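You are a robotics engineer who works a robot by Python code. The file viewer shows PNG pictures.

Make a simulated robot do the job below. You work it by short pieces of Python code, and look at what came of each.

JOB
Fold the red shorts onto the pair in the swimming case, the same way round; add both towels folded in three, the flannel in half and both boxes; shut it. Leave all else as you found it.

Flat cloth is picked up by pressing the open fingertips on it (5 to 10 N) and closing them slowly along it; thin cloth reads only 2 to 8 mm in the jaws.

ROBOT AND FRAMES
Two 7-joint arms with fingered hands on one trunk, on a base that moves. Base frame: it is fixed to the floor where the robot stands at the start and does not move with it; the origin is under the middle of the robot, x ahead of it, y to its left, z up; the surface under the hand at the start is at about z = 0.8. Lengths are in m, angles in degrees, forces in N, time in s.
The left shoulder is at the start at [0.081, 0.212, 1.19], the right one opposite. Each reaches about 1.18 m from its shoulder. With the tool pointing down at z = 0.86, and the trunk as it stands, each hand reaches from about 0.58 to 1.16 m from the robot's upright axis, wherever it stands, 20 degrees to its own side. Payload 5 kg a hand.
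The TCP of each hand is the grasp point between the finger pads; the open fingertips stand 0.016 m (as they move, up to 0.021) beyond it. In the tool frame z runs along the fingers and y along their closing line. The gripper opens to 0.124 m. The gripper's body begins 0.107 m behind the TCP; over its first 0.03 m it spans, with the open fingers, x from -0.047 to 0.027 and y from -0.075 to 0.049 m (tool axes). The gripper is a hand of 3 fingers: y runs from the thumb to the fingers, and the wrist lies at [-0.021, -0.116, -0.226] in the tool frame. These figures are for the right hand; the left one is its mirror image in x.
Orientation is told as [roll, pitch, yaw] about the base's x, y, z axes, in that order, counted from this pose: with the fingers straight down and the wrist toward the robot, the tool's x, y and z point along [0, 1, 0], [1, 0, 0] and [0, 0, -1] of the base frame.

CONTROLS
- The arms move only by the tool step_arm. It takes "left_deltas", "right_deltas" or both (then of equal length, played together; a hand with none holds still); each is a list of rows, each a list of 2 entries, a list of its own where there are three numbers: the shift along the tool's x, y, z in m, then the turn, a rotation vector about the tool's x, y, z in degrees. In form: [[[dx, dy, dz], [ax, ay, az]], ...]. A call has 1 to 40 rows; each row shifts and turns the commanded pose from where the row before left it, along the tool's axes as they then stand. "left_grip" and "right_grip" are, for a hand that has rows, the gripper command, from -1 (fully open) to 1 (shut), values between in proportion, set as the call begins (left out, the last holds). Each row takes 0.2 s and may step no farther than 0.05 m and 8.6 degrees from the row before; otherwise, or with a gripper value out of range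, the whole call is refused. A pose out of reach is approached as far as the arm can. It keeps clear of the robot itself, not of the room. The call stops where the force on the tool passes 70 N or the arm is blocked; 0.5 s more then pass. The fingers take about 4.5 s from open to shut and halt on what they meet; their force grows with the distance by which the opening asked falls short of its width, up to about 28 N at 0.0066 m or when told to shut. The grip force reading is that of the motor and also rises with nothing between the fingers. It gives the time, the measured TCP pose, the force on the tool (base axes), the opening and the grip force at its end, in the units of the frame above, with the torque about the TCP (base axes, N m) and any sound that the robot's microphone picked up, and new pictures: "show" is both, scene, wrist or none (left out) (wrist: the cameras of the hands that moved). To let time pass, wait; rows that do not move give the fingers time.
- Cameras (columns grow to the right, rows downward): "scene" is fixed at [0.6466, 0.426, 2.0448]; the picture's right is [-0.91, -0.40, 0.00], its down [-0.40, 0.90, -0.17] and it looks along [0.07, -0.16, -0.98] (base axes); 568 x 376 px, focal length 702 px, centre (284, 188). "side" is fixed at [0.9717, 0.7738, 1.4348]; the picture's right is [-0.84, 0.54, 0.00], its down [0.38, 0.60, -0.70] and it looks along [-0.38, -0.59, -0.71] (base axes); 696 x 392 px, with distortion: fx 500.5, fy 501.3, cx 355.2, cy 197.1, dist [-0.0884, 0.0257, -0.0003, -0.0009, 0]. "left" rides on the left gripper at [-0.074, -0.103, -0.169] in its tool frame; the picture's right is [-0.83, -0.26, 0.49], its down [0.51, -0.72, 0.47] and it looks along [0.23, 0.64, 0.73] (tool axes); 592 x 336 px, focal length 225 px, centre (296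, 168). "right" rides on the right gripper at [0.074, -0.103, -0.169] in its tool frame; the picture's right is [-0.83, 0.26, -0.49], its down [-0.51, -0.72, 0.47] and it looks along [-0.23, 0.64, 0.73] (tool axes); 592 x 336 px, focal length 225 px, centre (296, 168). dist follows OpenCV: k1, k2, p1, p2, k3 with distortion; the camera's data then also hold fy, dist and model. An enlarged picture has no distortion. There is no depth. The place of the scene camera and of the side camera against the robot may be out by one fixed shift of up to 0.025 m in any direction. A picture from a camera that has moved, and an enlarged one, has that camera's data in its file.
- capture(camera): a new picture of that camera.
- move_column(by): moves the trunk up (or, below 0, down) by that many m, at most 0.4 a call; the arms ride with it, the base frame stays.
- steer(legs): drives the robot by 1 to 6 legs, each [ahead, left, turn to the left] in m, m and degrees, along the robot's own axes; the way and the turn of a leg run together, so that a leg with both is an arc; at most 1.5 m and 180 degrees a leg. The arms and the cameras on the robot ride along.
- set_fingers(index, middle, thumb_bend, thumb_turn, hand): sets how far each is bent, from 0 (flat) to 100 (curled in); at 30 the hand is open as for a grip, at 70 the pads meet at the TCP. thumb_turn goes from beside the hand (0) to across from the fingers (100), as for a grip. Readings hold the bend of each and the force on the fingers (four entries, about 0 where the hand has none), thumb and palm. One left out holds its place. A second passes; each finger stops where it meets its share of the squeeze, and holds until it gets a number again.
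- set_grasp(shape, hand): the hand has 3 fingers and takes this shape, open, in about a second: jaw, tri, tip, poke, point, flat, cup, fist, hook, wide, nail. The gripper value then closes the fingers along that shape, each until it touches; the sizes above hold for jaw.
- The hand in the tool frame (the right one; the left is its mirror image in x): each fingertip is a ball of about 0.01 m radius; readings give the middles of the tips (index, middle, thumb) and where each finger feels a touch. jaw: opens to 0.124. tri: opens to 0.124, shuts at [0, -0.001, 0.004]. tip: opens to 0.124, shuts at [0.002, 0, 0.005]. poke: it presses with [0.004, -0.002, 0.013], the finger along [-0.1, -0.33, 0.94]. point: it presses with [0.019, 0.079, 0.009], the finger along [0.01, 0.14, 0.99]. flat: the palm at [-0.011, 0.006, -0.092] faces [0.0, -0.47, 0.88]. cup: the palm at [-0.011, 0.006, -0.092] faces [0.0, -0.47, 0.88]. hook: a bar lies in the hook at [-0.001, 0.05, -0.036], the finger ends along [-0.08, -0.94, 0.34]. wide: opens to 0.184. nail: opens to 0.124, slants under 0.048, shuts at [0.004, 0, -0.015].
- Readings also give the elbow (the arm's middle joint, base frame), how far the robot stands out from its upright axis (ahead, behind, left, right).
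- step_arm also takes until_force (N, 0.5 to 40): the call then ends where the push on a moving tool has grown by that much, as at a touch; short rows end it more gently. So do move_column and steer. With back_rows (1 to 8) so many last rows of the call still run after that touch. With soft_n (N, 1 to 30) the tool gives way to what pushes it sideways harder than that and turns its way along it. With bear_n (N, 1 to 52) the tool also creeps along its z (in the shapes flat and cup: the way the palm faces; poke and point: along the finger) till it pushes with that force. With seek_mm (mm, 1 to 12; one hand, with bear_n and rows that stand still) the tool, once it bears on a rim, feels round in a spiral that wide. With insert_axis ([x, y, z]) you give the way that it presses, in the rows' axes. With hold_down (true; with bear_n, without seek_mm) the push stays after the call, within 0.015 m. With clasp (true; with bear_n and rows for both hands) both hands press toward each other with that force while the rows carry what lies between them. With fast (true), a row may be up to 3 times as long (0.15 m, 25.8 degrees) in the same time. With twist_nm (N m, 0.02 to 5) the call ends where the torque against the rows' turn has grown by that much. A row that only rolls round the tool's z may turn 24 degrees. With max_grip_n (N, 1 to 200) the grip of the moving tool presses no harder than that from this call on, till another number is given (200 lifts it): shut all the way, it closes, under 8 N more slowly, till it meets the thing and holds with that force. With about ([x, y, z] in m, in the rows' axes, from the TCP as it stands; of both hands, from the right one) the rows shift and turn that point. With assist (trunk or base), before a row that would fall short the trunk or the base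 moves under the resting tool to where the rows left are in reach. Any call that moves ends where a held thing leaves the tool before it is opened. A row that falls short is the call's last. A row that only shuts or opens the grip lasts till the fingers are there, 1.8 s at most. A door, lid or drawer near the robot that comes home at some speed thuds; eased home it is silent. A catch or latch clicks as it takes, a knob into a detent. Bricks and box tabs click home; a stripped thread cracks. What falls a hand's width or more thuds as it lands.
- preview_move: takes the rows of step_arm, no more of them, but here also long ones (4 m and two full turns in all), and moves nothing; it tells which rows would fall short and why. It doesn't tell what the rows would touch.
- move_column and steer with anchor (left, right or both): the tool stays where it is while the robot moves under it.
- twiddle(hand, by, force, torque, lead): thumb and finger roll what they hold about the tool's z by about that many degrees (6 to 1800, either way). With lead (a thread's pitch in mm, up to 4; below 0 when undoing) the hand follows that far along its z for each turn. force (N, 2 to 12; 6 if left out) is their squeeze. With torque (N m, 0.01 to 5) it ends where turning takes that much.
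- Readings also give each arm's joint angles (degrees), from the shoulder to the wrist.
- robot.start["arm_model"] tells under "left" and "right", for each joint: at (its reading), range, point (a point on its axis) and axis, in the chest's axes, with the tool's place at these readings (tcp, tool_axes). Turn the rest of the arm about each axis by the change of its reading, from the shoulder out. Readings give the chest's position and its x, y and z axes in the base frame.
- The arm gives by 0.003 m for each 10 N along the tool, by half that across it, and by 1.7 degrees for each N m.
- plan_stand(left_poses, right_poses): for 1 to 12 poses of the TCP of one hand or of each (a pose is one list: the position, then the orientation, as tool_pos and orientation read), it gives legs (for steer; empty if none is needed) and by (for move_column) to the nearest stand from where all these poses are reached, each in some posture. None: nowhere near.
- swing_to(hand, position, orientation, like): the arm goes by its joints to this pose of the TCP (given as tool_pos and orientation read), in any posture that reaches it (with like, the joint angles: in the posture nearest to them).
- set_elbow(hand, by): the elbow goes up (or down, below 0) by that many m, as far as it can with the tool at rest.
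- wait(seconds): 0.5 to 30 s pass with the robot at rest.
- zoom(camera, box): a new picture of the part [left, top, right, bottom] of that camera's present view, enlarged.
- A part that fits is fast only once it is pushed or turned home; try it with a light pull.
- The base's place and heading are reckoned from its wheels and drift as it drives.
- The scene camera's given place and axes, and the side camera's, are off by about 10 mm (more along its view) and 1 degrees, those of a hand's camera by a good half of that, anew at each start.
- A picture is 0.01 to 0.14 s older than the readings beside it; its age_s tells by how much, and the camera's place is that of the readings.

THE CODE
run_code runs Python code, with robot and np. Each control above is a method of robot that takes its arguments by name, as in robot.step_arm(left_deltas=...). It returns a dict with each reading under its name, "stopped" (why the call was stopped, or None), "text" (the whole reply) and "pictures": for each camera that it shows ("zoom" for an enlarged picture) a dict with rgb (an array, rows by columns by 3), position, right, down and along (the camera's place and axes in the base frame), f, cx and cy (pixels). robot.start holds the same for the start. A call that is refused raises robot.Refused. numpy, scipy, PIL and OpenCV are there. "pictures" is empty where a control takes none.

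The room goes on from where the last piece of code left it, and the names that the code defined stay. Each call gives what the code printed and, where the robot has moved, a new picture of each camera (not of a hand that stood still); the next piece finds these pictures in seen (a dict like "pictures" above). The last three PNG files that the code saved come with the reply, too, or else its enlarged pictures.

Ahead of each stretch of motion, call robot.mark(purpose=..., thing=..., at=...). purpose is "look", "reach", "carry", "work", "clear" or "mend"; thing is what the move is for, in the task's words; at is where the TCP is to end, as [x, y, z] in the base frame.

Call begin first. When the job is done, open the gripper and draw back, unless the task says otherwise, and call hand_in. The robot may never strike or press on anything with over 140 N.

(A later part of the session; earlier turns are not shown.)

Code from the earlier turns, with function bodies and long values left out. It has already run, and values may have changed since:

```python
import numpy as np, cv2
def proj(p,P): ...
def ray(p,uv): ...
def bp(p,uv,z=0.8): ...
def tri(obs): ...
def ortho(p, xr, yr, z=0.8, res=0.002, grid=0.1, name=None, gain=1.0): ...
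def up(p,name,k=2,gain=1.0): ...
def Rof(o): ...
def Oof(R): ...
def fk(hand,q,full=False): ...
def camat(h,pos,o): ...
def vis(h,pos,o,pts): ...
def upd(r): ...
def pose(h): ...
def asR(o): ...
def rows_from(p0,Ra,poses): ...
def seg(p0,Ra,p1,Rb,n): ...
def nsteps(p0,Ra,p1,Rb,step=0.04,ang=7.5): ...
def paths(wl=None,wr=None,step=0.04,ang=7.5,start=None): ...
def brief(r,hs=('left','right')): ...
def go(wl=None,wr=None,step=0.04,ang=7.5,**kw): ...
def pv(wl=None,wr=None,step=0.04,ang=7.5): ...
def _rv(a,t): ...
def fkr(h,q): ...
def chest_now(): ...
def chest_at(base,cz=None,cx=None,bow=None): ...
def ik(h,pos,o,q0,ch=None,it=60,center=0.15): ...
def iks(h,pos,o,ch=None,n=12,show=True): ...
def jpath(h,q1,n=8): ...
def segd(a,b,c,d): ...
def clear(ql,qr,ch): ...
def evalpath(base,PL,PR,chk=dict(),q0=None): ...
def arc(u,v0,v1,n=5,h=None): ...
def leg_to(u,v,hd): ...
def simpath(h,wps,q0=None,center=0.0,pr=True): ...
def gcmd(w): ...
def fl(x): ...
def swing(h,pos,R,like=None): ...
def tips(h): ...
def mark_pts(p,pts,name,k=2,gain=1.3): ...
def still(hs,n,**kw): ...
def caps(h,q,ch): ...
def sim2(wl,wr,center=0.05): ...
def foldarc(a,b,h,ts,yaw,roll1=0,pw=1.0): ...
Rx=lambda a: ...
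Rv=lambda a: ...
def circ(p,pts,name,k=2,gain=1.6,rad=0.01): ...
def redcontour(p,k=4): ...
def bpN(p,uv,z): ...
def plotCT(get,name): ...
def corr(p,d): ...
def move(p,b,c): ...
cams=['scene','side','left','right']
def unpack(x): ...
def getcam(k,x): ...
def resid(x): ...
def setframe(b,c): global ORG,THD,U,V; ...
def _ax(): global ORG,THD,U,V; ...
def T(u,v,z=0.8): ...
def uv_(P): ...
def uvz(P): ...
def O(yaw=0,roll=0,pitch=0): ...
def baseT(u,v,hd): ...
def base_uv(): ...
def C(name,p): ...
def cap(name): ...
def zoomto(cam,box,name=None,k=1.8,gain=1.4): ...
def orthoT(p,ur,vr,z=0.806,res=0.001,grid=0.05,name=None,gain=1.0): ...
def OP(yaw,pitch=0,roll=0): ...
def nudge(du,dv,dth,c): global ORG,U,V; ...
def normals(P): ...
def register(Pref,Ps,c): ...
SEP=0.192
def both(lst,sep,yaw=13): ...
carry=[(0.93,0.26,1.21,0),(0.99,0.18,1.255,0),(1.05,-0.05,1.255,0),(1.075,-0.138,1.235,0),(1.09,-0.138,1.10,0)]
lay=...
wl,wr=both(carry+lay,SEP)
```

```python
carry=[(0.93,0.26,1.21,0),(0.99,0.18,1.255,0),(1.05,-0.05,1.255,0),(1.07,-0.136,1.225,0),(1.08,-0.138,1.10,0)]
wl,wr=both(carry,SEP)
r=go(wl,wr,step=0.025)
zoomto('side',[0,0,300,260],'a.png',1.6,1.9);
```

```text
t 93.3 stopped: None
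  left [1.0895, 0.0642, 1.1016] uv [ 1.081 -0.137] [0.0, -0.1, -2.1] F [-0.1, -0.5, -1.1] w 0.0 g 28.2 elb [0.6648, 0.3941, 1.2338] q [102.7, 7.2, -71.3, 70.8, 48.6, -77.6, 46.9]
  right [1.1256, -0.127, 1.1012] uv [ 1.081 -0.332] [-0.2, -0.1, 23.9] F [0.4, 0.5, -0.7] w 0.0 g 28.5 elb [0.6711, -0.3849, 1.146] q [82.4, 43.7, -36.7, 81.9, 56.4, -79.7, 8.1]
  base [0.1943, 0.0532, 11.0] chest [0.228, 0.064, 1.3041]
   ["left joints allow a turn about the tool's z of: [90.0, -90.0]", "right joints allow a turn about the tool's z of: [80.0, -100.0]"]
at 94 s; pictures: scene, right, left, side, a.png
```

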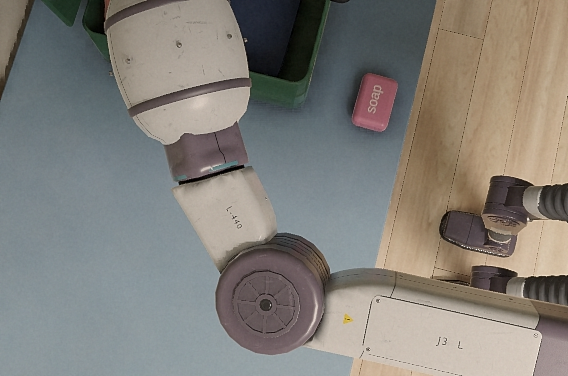

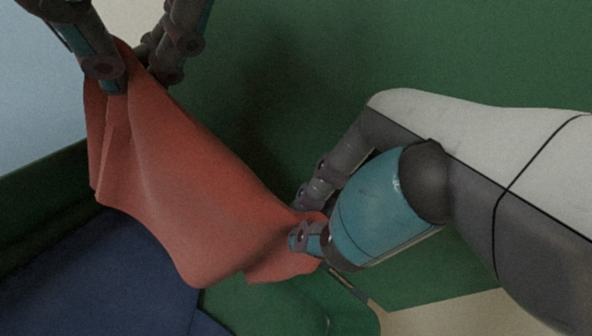

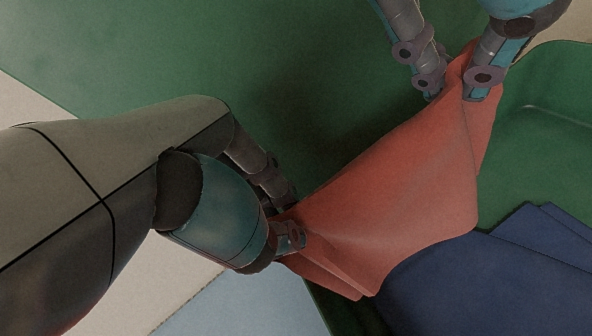

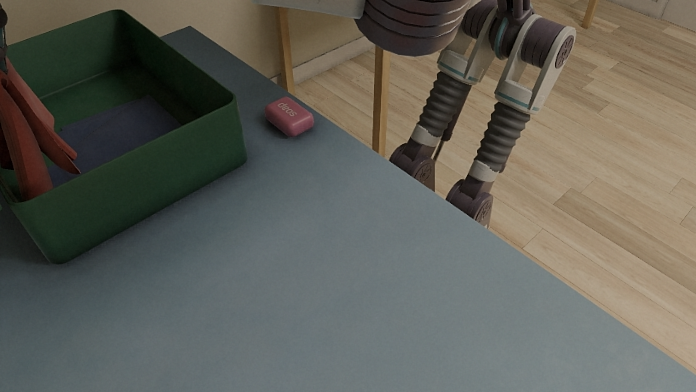

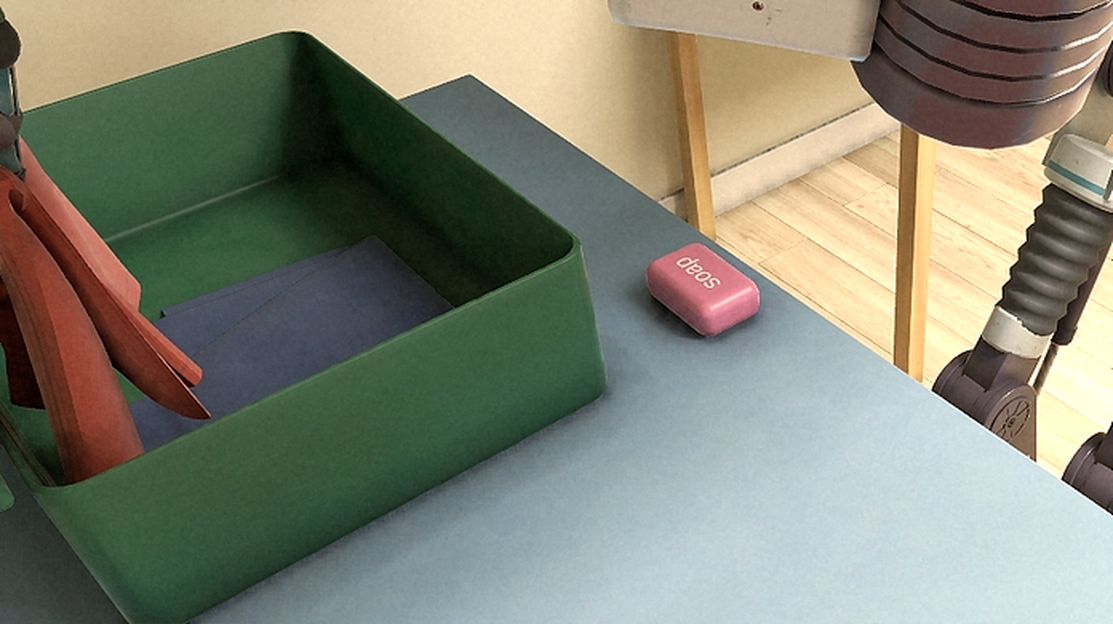

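```python
wl,wr=both([(1.078,-0.138,1.068,0),(1.055,-0.138,1.025,2),(1.02,-0.138,0.985,6)],SEP)
r=go(wl,wr,step=0.015)
zoomto('side',[0,40,220,260],'a.png',1.6,2.1);
```

```text
t 98.6 stopped: None
  left [1.0292, 0.0525, 0.9839] uv [ 1.02  -0.137] [-1.4, 5.9, -2.2] F [0.1, -0.6, -0.8] w 0.0 g 27.9 elb [0.6469, 0.413, 1.1692] q [95.1, 10.0, -74.7, 77.8, 47.8, -77.4, 52.2]
  right [1.0649, -0.1363, 0.9855] uv [ 1.019 -0.329] [1.4, 5.8, 23.8] F [0.3, 0.4, -0.3] w 0.0 g 27.6 elb [0.626, -0.416, 1.0969] q [71.4, 47.3, -36.6, 88.4, 57.0, -77.6, 11.6]
  base [0.1942, 0.0533, 11.0] chest [0.228, 0.0641, 1.303]
   ["left joints allow a turn about the tool's z of: [100.0, -100.0]", "right joints allow a turn about the tool's z of: [180.0, -110.0]"]
at 99 s; pictures: scene, right, left, side, a.png
```

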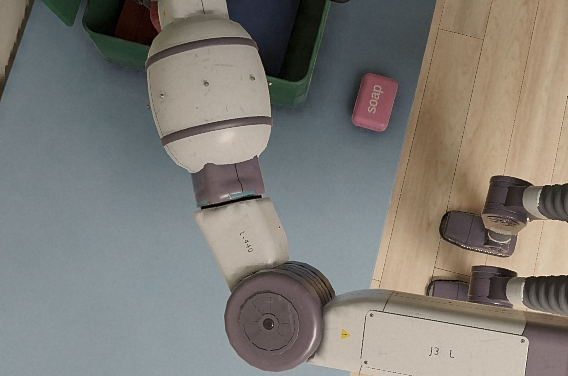

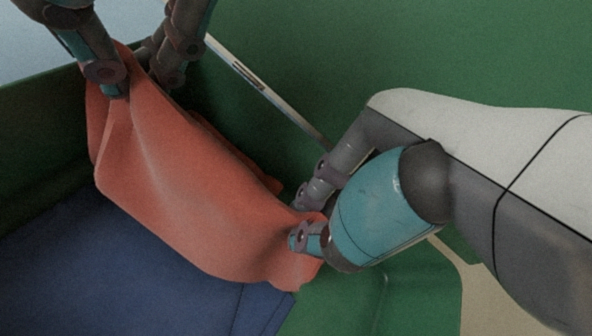

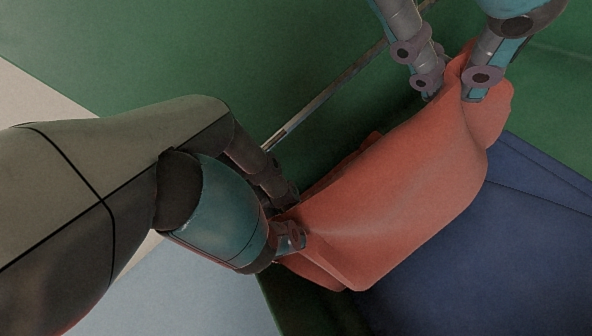

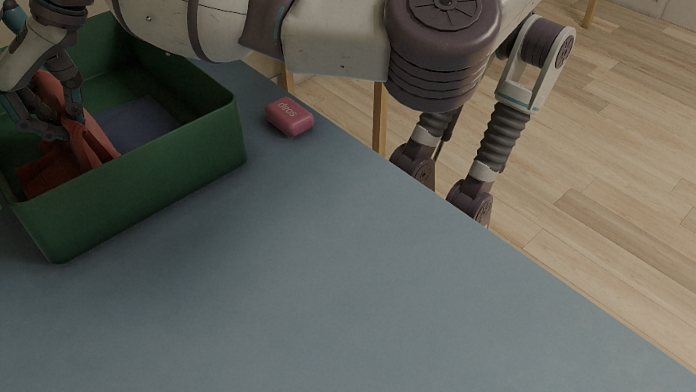

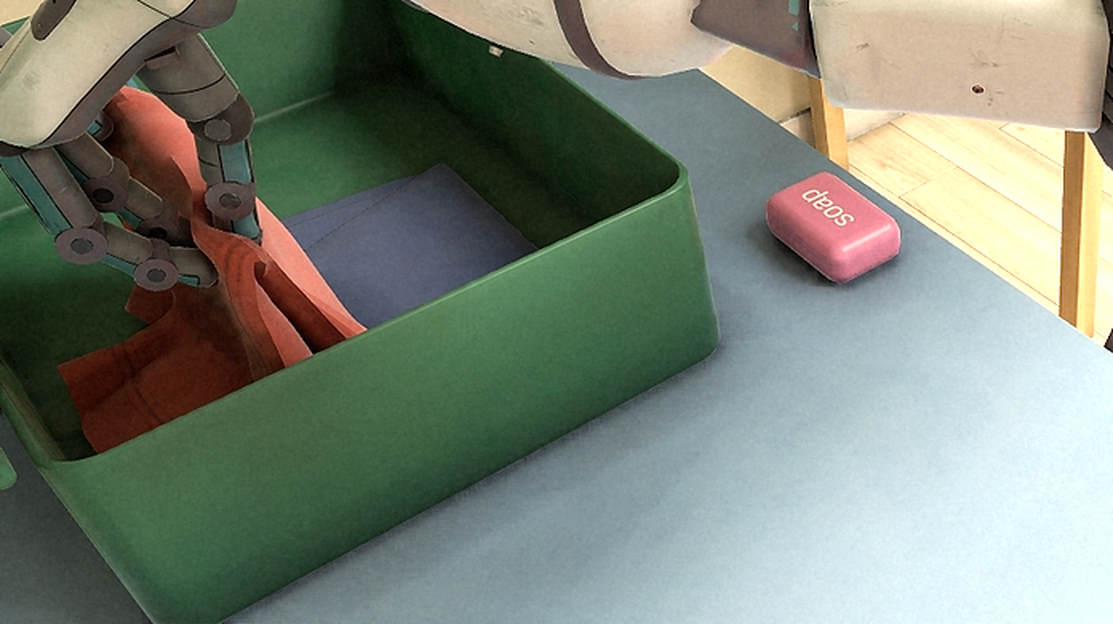

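```python
wl,wr=both([(0.96,-0.138,0.952,12),(0.90,-0.138,0.912,18),(0.865,-0.138,0.878,23),(0.85,-0.138,0.858,26)],SEP)
sim2(wl,wr,center=0.0)
r=go(wl,wr,step=0.015)
zoomto('side',[0,40,220,260],'a.png',1.6,2.1);
```

```text
L [ 92.  12. -75.  84.  50. -81.  56.] e0.000 m34 [0.7 0.3] 1.15 | R [ 67.  51. -37.  94.  60. -81.  15.] e0.000 m34 [ 0.5  -0.54] 1.09 clr 0.044
L [ 88.  13. -76.  88.  52. -84.  59.] e0.000 m31 [0.69 0.31] 1.12 | R [ 61.  54. -37.  99.  62. -82.  17.] e0.000 m33 [ 0.47 -0.56] 1.08 clr 0.044
L [ 86.  13. -76.  89.  54. -85.  60.] e0.000 m30 [0.68 0.32] 1.1 | R [ 58.  55. -38. 100.  64. -83.  18.] e0.000 m32 [ 0.46 -0.57] 1.08 clr 0.044
L [ 84.  13. -77.  89.  56. -84.  59.] e0.000 m31 [0.68 0.31] 1.08 | R [ 57.  55. -38.  99.  65. -84.  18.] e0.000 m31 [ 0.45 -0.56] 1.07 clr 0.044
t 103.7 stopped: None
  left [0.8627, 0.0207, 0.8589] uv [ 0.85  -0.137] [-6.1, 25.3, -3.7] F [0.8, -0.6, -0.4] w 0.0 g 28.0 elb [0.6061, 0.4319, 1.084] q [84.1, 13.2, -76.6, 88.7, 55.9, -84.6, 59.3]
  right [0.899, -0.1685, 0.8571] uv [ 0.85 -0.33] [6.4, 25.3, 25.0] F [0.4, 1.0, 0.3] w 0.0 g 27.6 elb [0.551, -0.4731, 1.0738] q [57.3, 54.9, -38.5, 98.7, 64.6, -83.6, 18.3]
  base [0.1942, 0.0533, 11.0] chest [0.2279, 0.0641, 1.3034]
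   ["left joints allow a turn about the tool's z of: [140.0, -120.0]", "right joints allow a turn about the tool's z of: [170.0, -170.0]"]
at 104 s; pictures: scene, right, left, side, a.png
```

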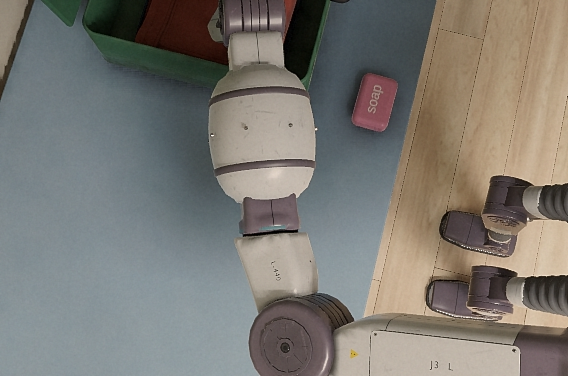

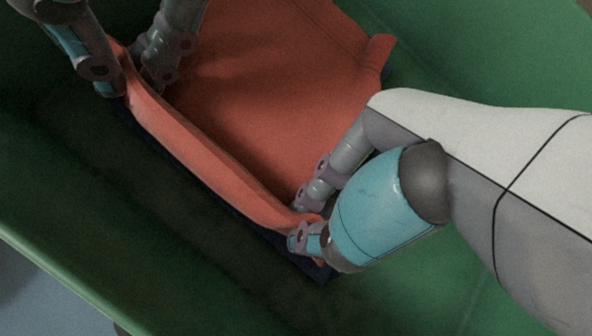

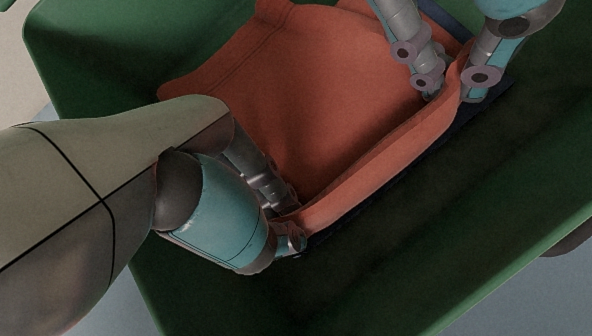

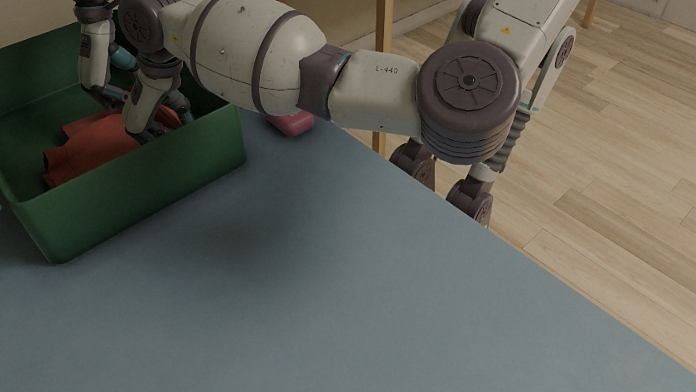

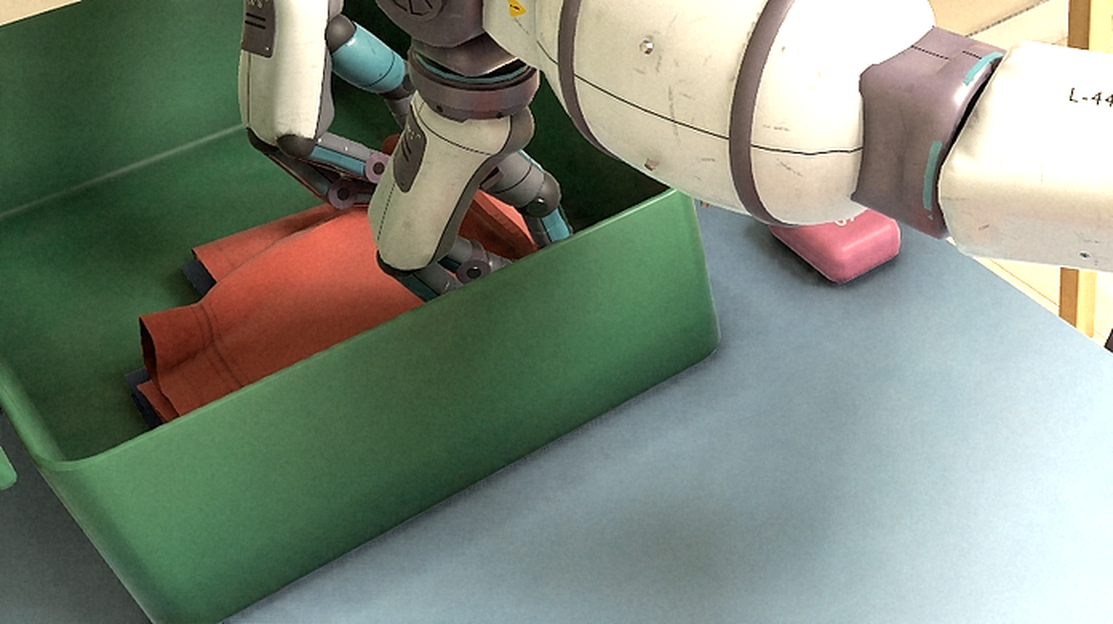

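```python
robot.mark(purpose='clear',thing='red shorts',at=fl(T(0.86,-0.138,1.02)))
wl,wr=both([(0.838,-0.138,0.865,26)],SEP)
r=go(wl,wr,step=0.003,left_grip=gcmd(0.032),right_grip=gcmd(0.032))
wl,wr=both([(0.83,-0.138,0.895,26),(0.84,-0.138,0.95,20)],SEP)
r=go(wl,wr,step=0.015)
zoomto('side',[0,40,220,260],'a.png',1.6,2.1);
```

```text
t 105.1 stopped: None
  left [0.8511, 0.0176, 0.8644] uv [ 0.838 -0.138] [-6.2, 25.4, -3.7] F [-0.7, -0.2, -0.3] w 0.032 g 0.1 elb [0.6041, 0.435, 1.0831] q [83.9, 13.6, -76.4, 90.8, 55.8, -85.6, 60.6]
  right [0.8866, -0.1706, 0.8655] uv [ 0.838 -0.33 ] [6.3, 25.2, 25.5] F [0.1, -0.2, 0.0] w 0.032 g 8.9 elb [0.5449, -0.482, 1.079] q [56.5, 56.3, -38.0, 101.1, 65.3, -83.9, 19.0]
  base [0.1942, 0.0533, 11.0] chest [0.2277, 0.064, 1.3034]
   ["left joints allow a turn about the tool's z of: [150.0, -130.0]", "right joints allow a turn about the tool's z of: [160.0, -180.0]"]
t 106.2 stopped: stopped in row 3 (right hand): the held thing left the tool; the commanded pose is now the measured one
  left [0.8457, 0.0171, 0.8855] uv [ 0.833 -0.138] [-6.2, 25.2, -3.5] F [-0.1, -0.1, -0.1] w 0.032 g 0.0 elb [0.6081, 0.44, 1.0938] q [85.5, 14.0, -76.3, 92.9, 57.0, -87.0, 62.3]
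  right [0.8814, -0.172, 0.8852] uv [ 0.832 -0.33 ] [6.3, 25.3, 25.5] F [0.1, -0.1, 0.0] w 0.0314 g 0.2 elb [0.544, -0.488, 1.0861] q [57.2, 57.3, -37.2, 102.9, 66.4, -85.5, 19.9]
  base [0.1942, 0.0533, 11.0] chest [0.2282, 0.0641, 1.3027]
   ["left joints allow a turn about the tool's z of: [150.0, -130.0]", "right joints allow a turn about the tool's z of: [160.0, -180.0]", 'stopped in row 3 (right hand): the held thing left the tool; the commanded pose is now the measured one']
at 106 s; pictures: scene, right, left, side, a.png
```

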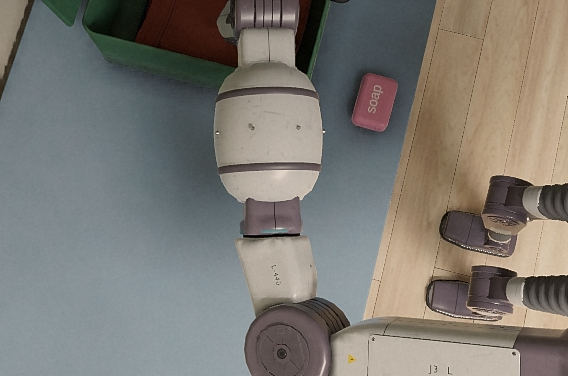

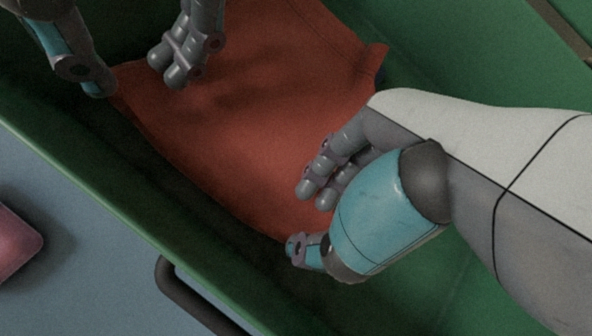

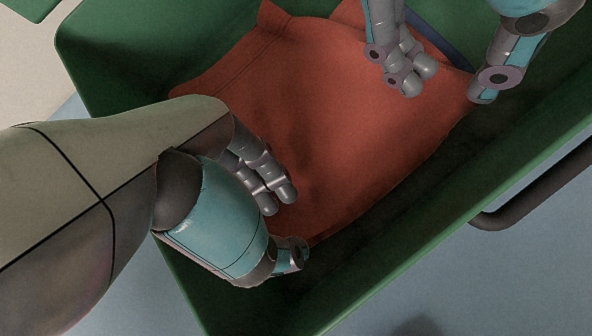

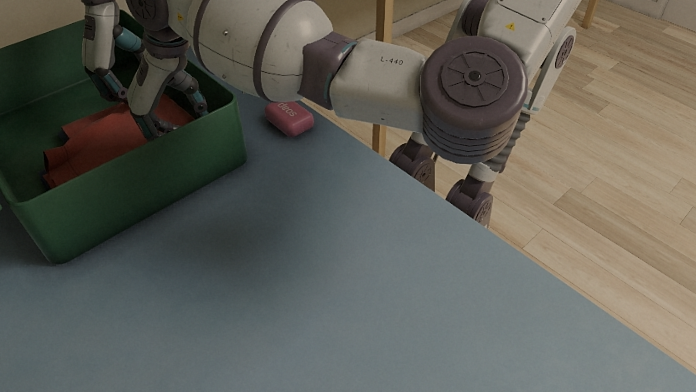

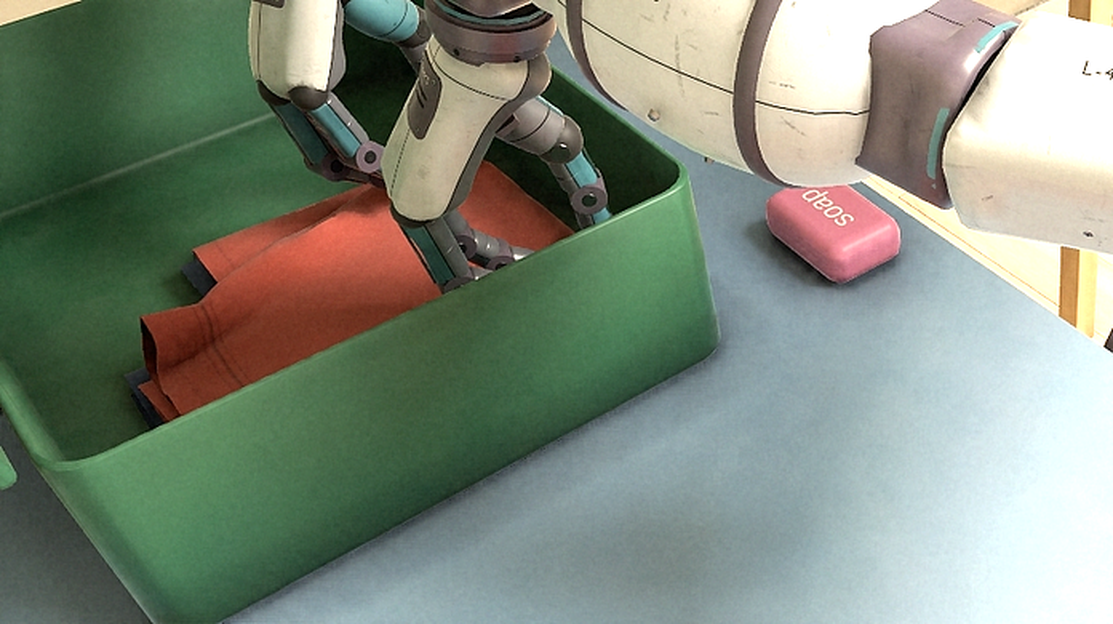

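```python
wl=[(T(0.84,-0.135,0.98),OP(-13,18)),(T(0.86,-0.02,1.08),OP(-13,0))]; wr=[(T(0.84,-0.33,0.98),OP(13,18)),(T(0.88,-0.32,1.08),OP(13,0))]
r=go(wl,wr,step=0.03,left_grip=gcmd(0.05),right_grip=gcmd(0.05))
P7={k:cap(k) for k in cams}
zoomto('side',[0,40,220,260],'a.png',1.6,2.1)
orthoT(P7['left'],(0.7,1.2),(-0.65,0.0),z=0.84,res=0.0007,name='b.png',gain=1.8);
orthoT(P7['right'],(0.7,1.2),(-0.65,0.0),z=0.84,res=0.0007,name='c.png',gain=1.8);
```

```text
t 109.0 stopped: None
  left [0.8502, 0.1373, 1.0796] uv [ 0.86 -0.02] [0.0, 0.1, -2.1] F [0.1, 0.3, -0.2] w 0.0479 g 0.0 elb [0.5771, 0.5599, 1.1882] q [96.0, 29.5, -70.8, 117.2, 47.9, -91.9, 65.3]
  right [0.9261, -0.1537, 1.0798] uv [ 0.88  -0.321] [0.3, 0.2, 23.7] F [0.4, -0.1, 0.0] w 0.0502 g 0.2 elb [0.544, -0.5139, 1.1361] q [62.5, 62.4, -27.2, 116.3, 61.9, -80.1, 25.1]
  base [0.1942, 0.0532, 11.0] chest [0.2289, 0.0636, 1.3022]
   ["left joints allow a turn about the tool's z of: [230.0, -110.0]", "right joints allow a turn about the tool's z of: [140.0, -200.0]"]
at 109 s; pictures: scene, right, left, side, a.png, b.png, c.png
```

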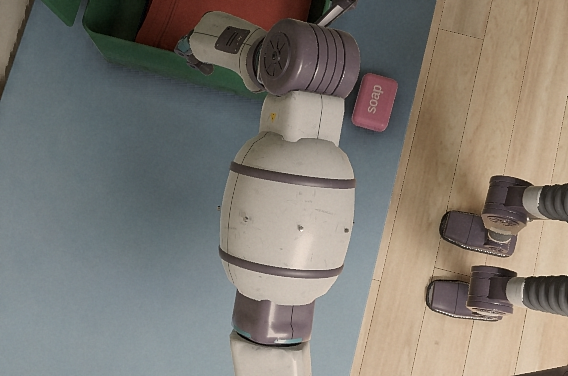

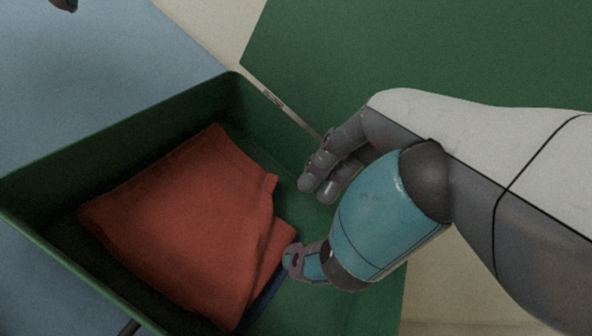

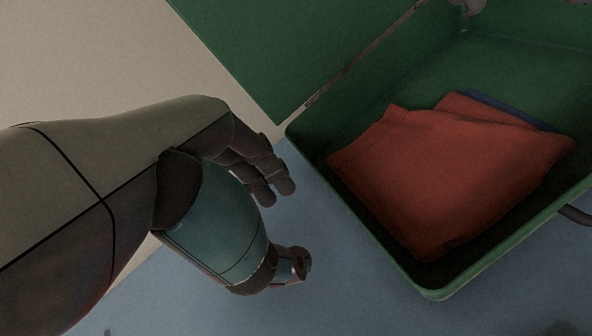

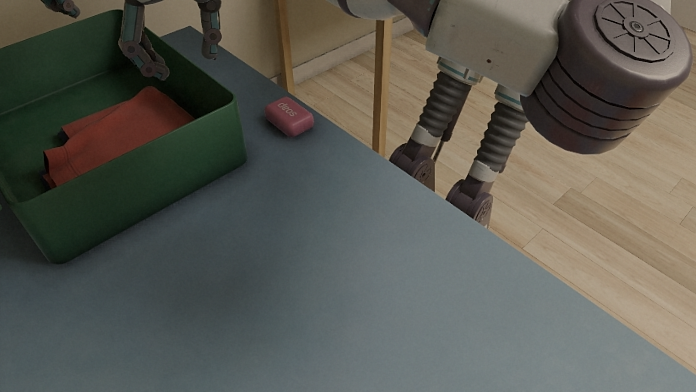

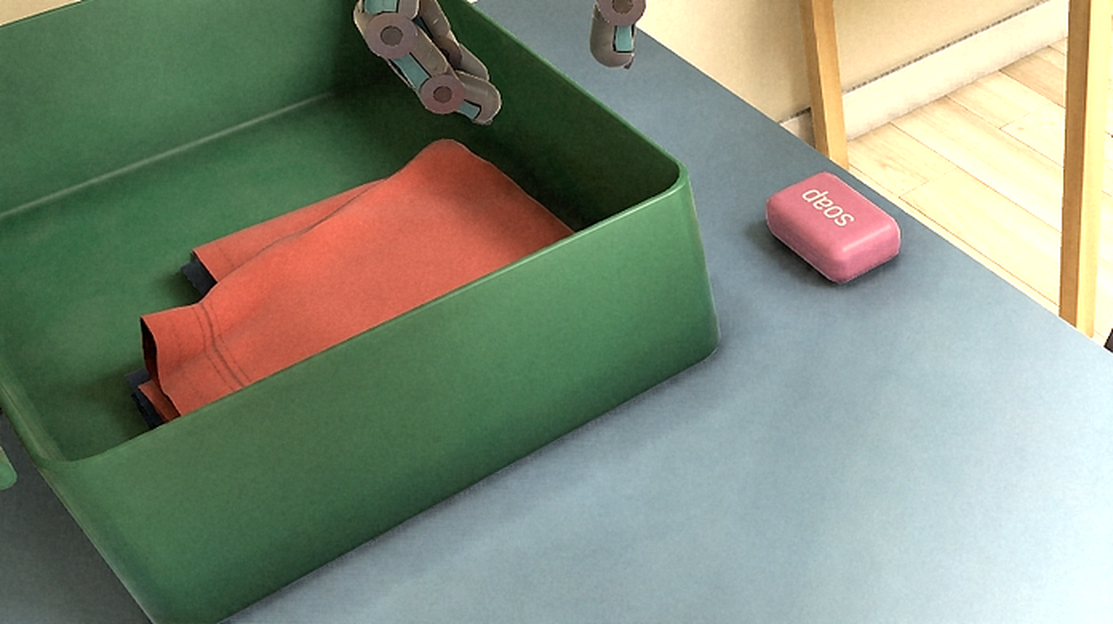

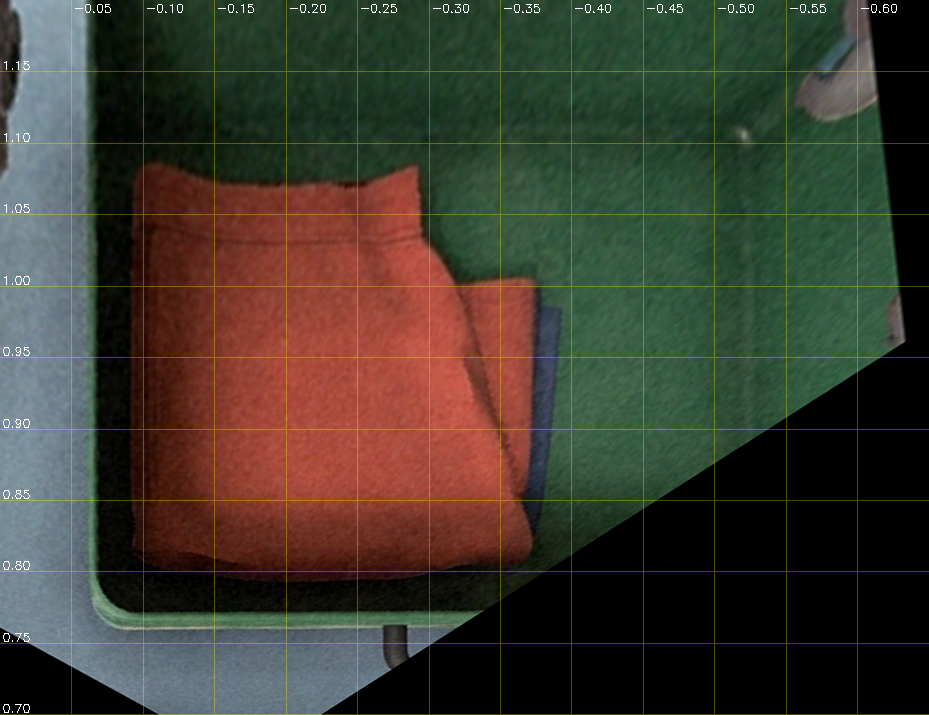

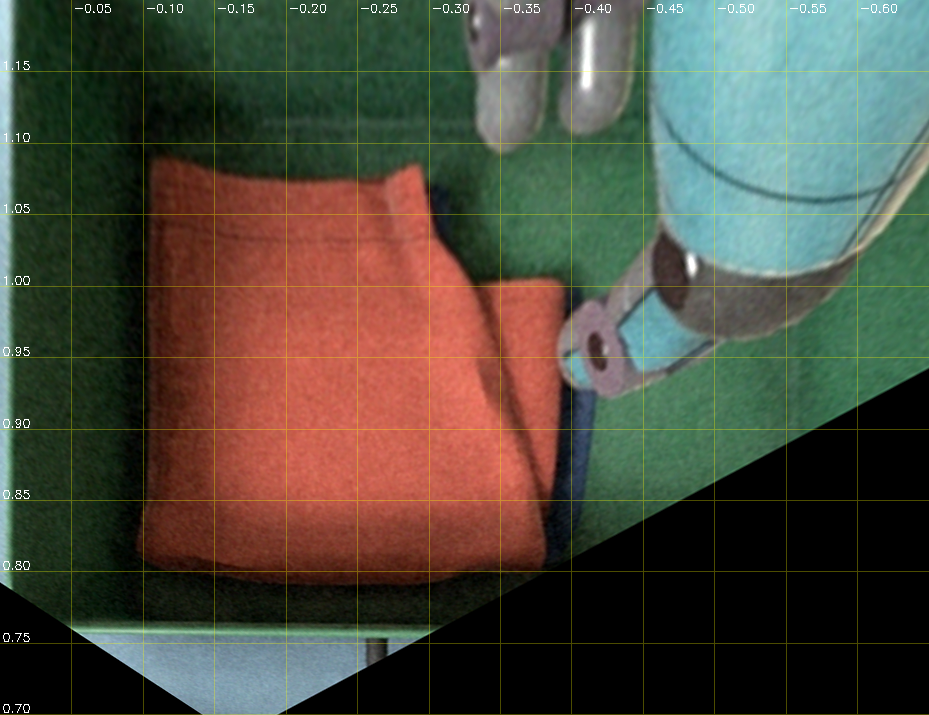

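```python
robot.mark(purpose='reach',thing='towel (yellow)',at=fl(T(0.95,0.92,0.85)))
lg=leg_to(0.24,0.66,22); print(lg)
r=upd(robot.steer(legs=[lg])); brief(r); print(base_uv())
P8={k:cap(k) for k in ['left','right']}
up(P8['left'],'a.png',2,1.4); up(P8['right'],'b.png',2,1.3)
```

```text
[0.16382284082227924, 0.6241637654412124, 21.801308531645432]
t 115.1 stopped: None
  left [0.6757, 1.0134, 1.0799] uv [0.853 0.873] [0.1, 0.1, 20.1] F [-0.2, 0.1, -0.4] w 0.0479 g 0.0 elb [0.2631, 1.301, 1.1878] q [96.0, 29.5, -70.8, 117.1, 47.9, -91.9, 65.2]
  right [0.8559, 0.7735, 1.08] uv [0.985 0.603] [0.3, 0.2, 45.9] F [0.3, -0.1, 0.0] w 0.0502 g 0.1 elb [0.6389, 0.2961, 1.136] q [62.5, 62.3, -27.2, 116.3, 61.9, -80.2, 25.1]
  base [0.096, 0.6903, 33.6] chest [0.1283, 0.7104, 1.3022]
[ 0.223  0.664 22.799]
at 115 s; pictures: scene, right, left, side, a.png, b.png
```

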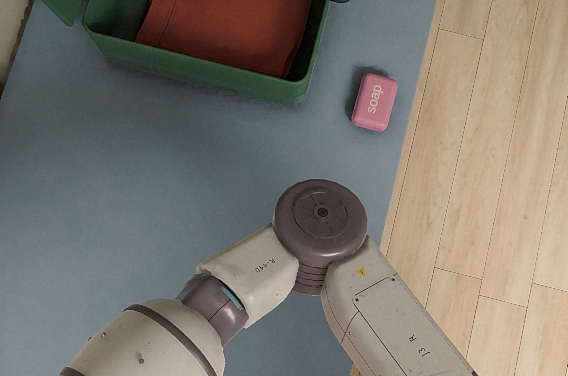

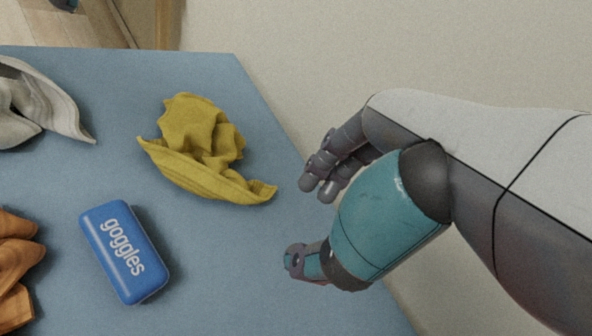

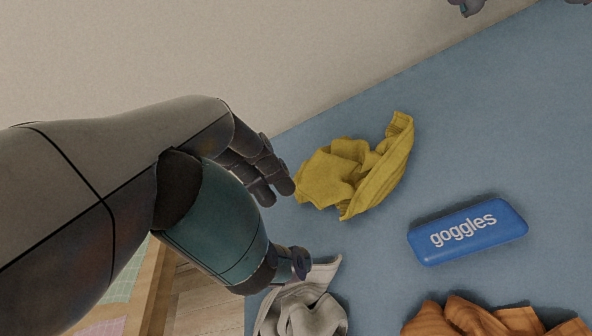

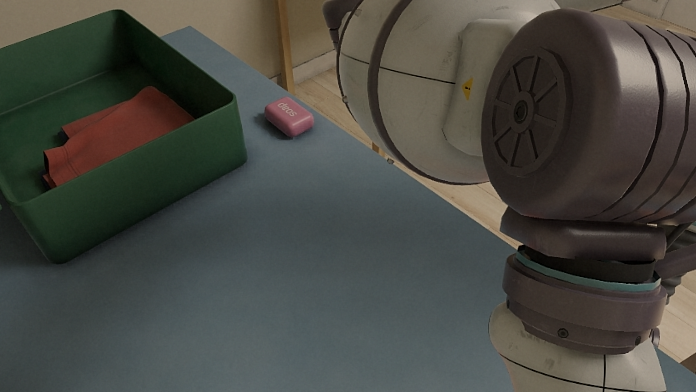

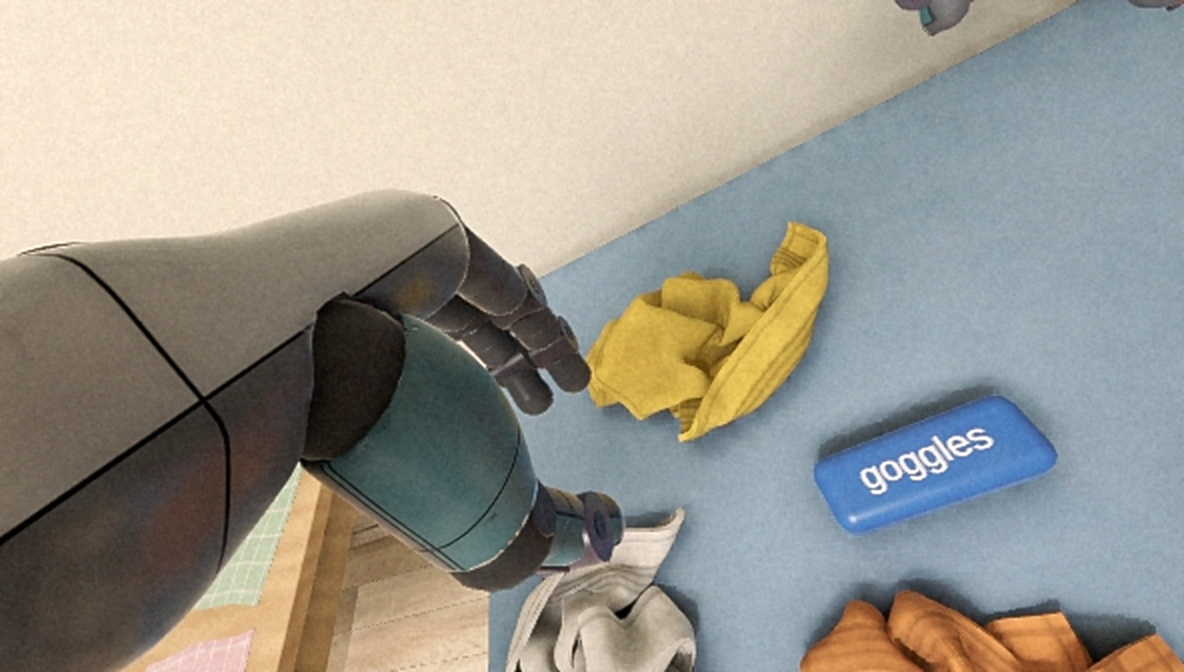

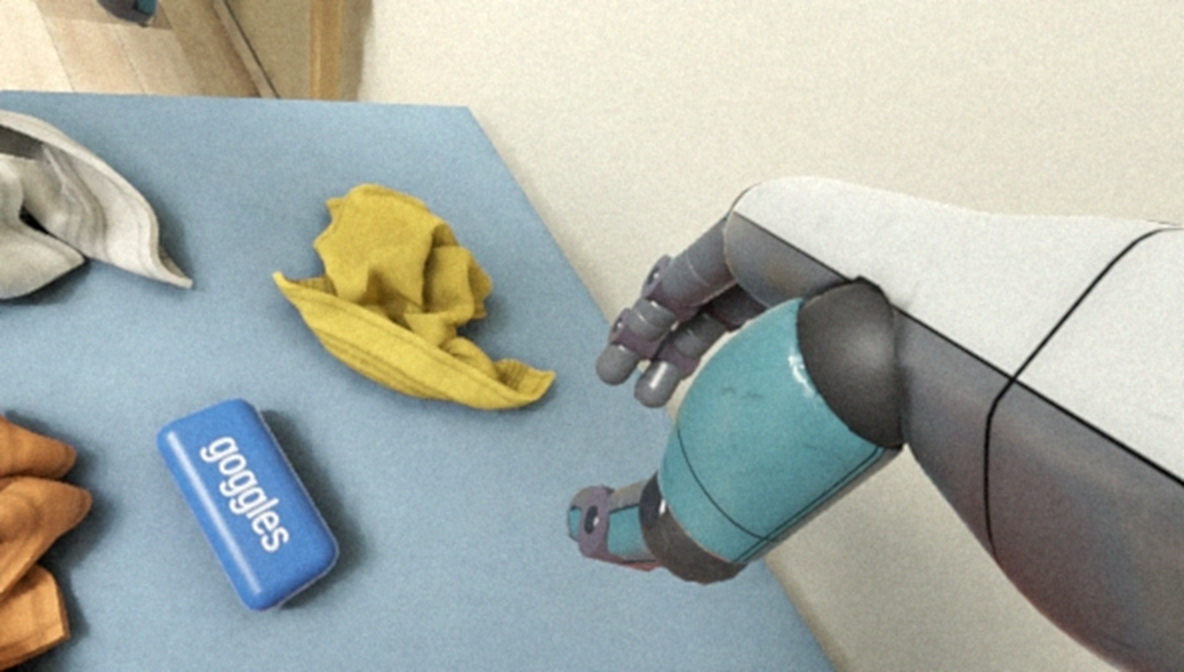

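```python
YL=zoomto('left',[280,100,430,230],'a.png',2.2,1.6); YR=zoomto('right',[125,80,290,220],'b.png',2.2,1.4)
print('table back',[uvz(bp(P8['left'],p,0.804)) for p in [(275,136),(540,0)]],[uvz(bp(P8['right'],p,0.804)) for p in [(234,53.5),(416,335)]])
print('table left',[uvz(bp(P8['left'],p,0.804)) for p in [(245,300),(244,335)]],[uvz(bp(P8['right'],p,0.804)) for p in [(0,45.5),(234,53.5)]])
```

```text
table back [array([1.287, 1.036, 0.804]), array([1.284, 0.344, 0.804])] [array([1.301, 1.141, 0.804]), array([1.282, 0.227, 0.804])]
table left [array([0.848, 1.152, 0.804]), array([0.786, 1.153, 0.804])] [array([0.825, 1.145, 0.804]), array([1.301, 1.141, 0.804])]
at 115 s; pictures: a.png, b.png
```

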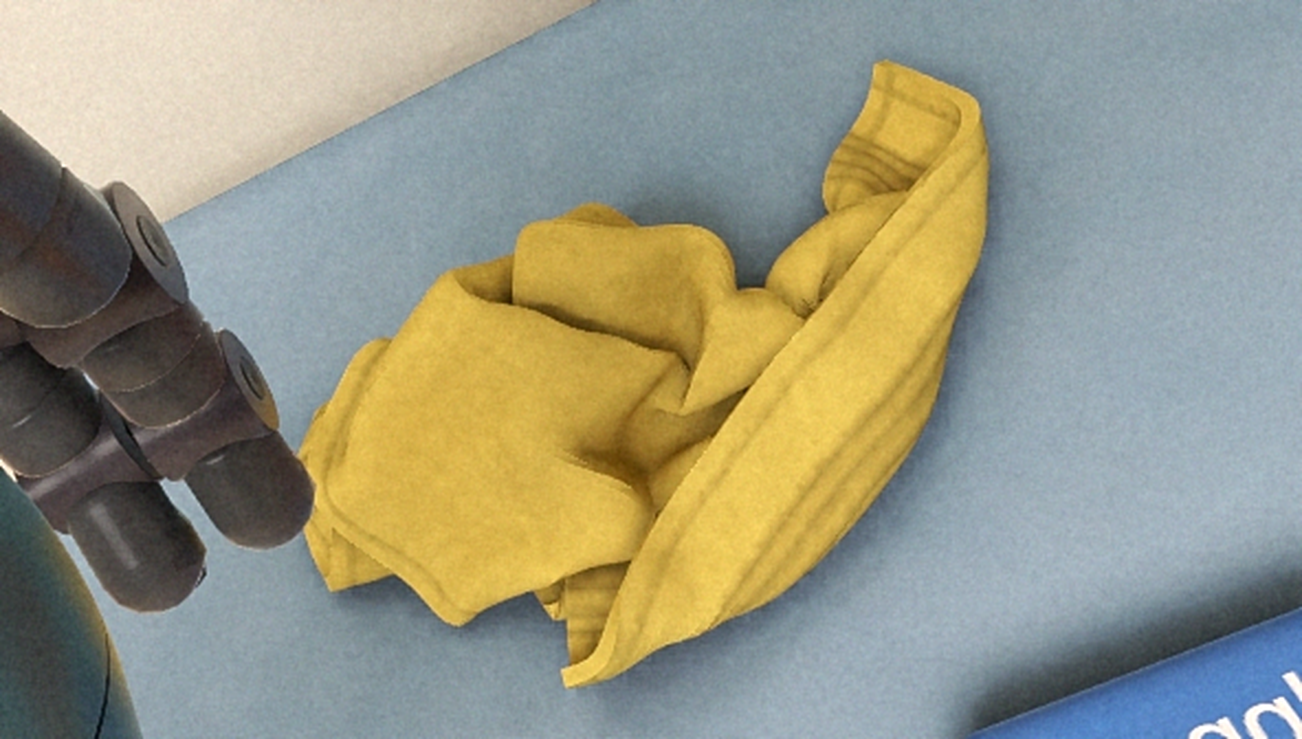

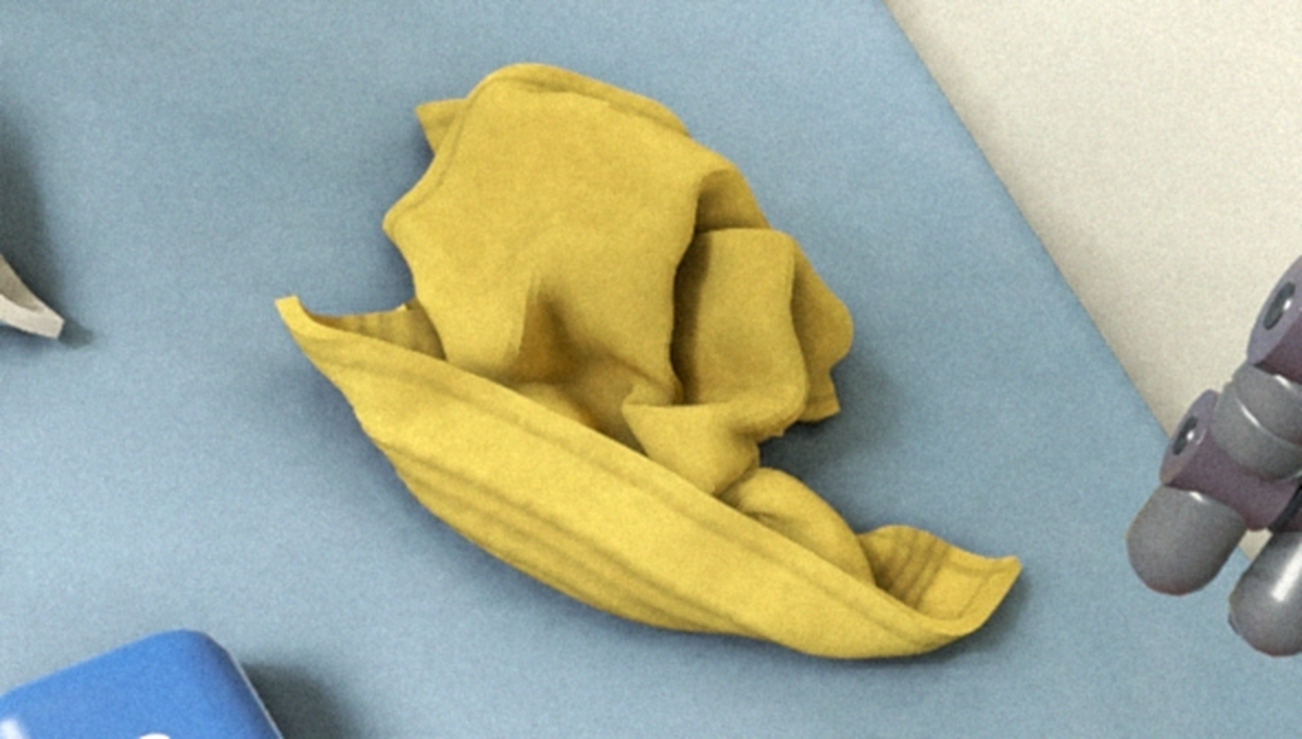

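```python
def tz(pa,a,ka,pb,b,kb):
    P,e=tri([(pa,np.array(a)/ka),(pb,np.array(b)/kb)]); return uvz(P),e
print('A',tz(YL,(878,63),2.2,YR,(1017,560),2.2))
print('B',tz(YL,(565,676),2.2,YR,(286,298),2.2))
print('side A stripe',tz(YL,(824,190),2.2,YR,(900,526),2.2))
print('side B',tz(YL,(566,580),2.2,YR,(405,308),2.2))
print('other corner',tz(YL,(331,590),2.2,YR,(418,107),2.2))
print('tip mid',tz(YL,(685,412),2.2,YR,(622,405),2.2))
def curve3(pa,A,ka,pb,B,kb):
    B=np.array(B,float); t=np.linspace(0,len(B)-1,200); Bi=np.c_[np.interp(t,range(len(B)),B[:,0]),np.interp(t,range(len(B)),B[:,1])]; out=[]
    for a in A:
        c=[tri([(pa,np.array(a)/ka),(pb,b/kb)]) for b in Bi]; c=[x for x in c if 0.79<x[0][2]<0.92]
        if c: P,e=min(c,key=lambda x:x[1][0]); out.append(uvz(P)); print(a,uvz(P),e)
    return np.array(out)
hem=curve3(YL,[(878,63),(930,85),(968,103),(962,140),(905,200),(810,320),(720,435),(655,520),(615,610),(595,665),(565,676)],2.2,YR,[(1017,560),(990,605),(960,628),(925,620),(870,585),(720,500),(560,412),(440,360),(330,332),(300,318),(286,298)],2.2)
print(np.linalg.norm(np.diff(hem,axis=0),axis=1).sum())
```

```text
A (array([1.182, 0.699, 0.788]), [0.0001, 0.0001])
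B (array([0.95 , 0.896, 0.818]), [0.0007, 0.0007])
side A stripe (array([1.145, 0.741, 0.77 ]), [0.0018, 0.0018])
side B (array([0.987, 0.887, 0.812]), [0.0008, 0.0008])
other corner (array([1.035, 0.996, 0.791]), [0.0022, 0.0022])
tip mid (array([1.045, 0.826, 0.803]), [0.0009, 0.0009])
(878, 63) [1.163 0.693 0.79 ] [0.0148, 0.0148]
(930, 85) [1.158 0.688 0.791] [0.0018, 0.0018]
(968, 103) [1.131 0.681 0.8  ] [0.0001, 0.0001]
(962, 140) [1.081 0.699 0.844] [0.0, 0.0]
(905, 200) [1.092 0.72  0.809] [0.0, 0.0]
(810, 320) [1.04  0.77  0.836] [0.0001, 0.0001]
(720, 435) [1.002 0.813 0.847] [0.0, 0.0]
(655, 520) [0.997 0.848 0.816] [0.0, 0.0]
(615, 610) [0.967 0.871 0.82 ] [0.0002, 0.0002]
(595, 665) [0.95  0.884 0.82 ] [0.0015, 0.0015]
(565, 676) [0.953 0.898 0.81 ] [0.0, 0.0]
0.40707083166009644
at 115 s; pictures: none, as the robot has not moved
```

```python
wl=[(T(0.945,0.885,0.92),O(38))]; wr=[(T(1.135,0.685,0.92),O(92))]
sim2(wl,wr); pv(wl,wr)
r=go(wl,wr,step=0.03,left_grip=gcmd(0.04),right_grip=gcmd(0.045))
YL2=zoomto('left',[230,120,400,290],'a.png',2.2,1.6); YR2=zoomto('right',[170,110,360,290],'b.png',2.2,1.4)
```

```text
L [ 90.  19. -81.  97.  33. -93.  88.] e0.000 m22 [0.55 1.16] 1.13 | R [ 77.  39. -41.  63.  86. -80. -60.] e0.000 m35 [0.77 0.36] 1.1 clr 0.180
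8 rows: every row is in reach
left fingertips at the last pose, as now bent (base frame): [[0.793, 1.063, 0.915], [0.775, 1.08, 0.915], [0.741, 1.016, 0.916]]
right fingertips at the last pose, as now bent (base frame): [[0.973, 0.914, 0.915], [0.996, 0.92, 0.915], [0.997, 0.847, 0.917]]
t 117.9 stopped: None
  left [0.765, 1.0442, 0.9191] uv [0.946 0.886] [0.0, -0.1, 48.7] F [0.3, -0.3, 0.0] w 0.0419 g 0.2 elb [0.3158, 1.232, 1.1089] q [87.2, 18.5, -77.6, 96.3, 30.1, -94.6, 85.5]
  right [0.9893, 0.8823, 0.9192] uv [1.136 0.685] [-0.1, 0.1, 102.6] F [0.3, 0.0, 0.1] w 0.0459 g 0.2 elb [0.6911, 0.5009, 1.0892] q [76.0, 37.6, -37.1, 63.0, 83.7, -81.2, -60.1]
  base [0.0959, 0.6905, 33.6] chest [0.1277, 0.7109, 1.3027]
   ["left joints allow a turn about the tool's z of: [240.0, -90.0]", "right joints allow a turn about the tool's z of: [150.0, -60.0]"]
at 118 s; pictures: scene, right, left, side, a.png, b.png
```

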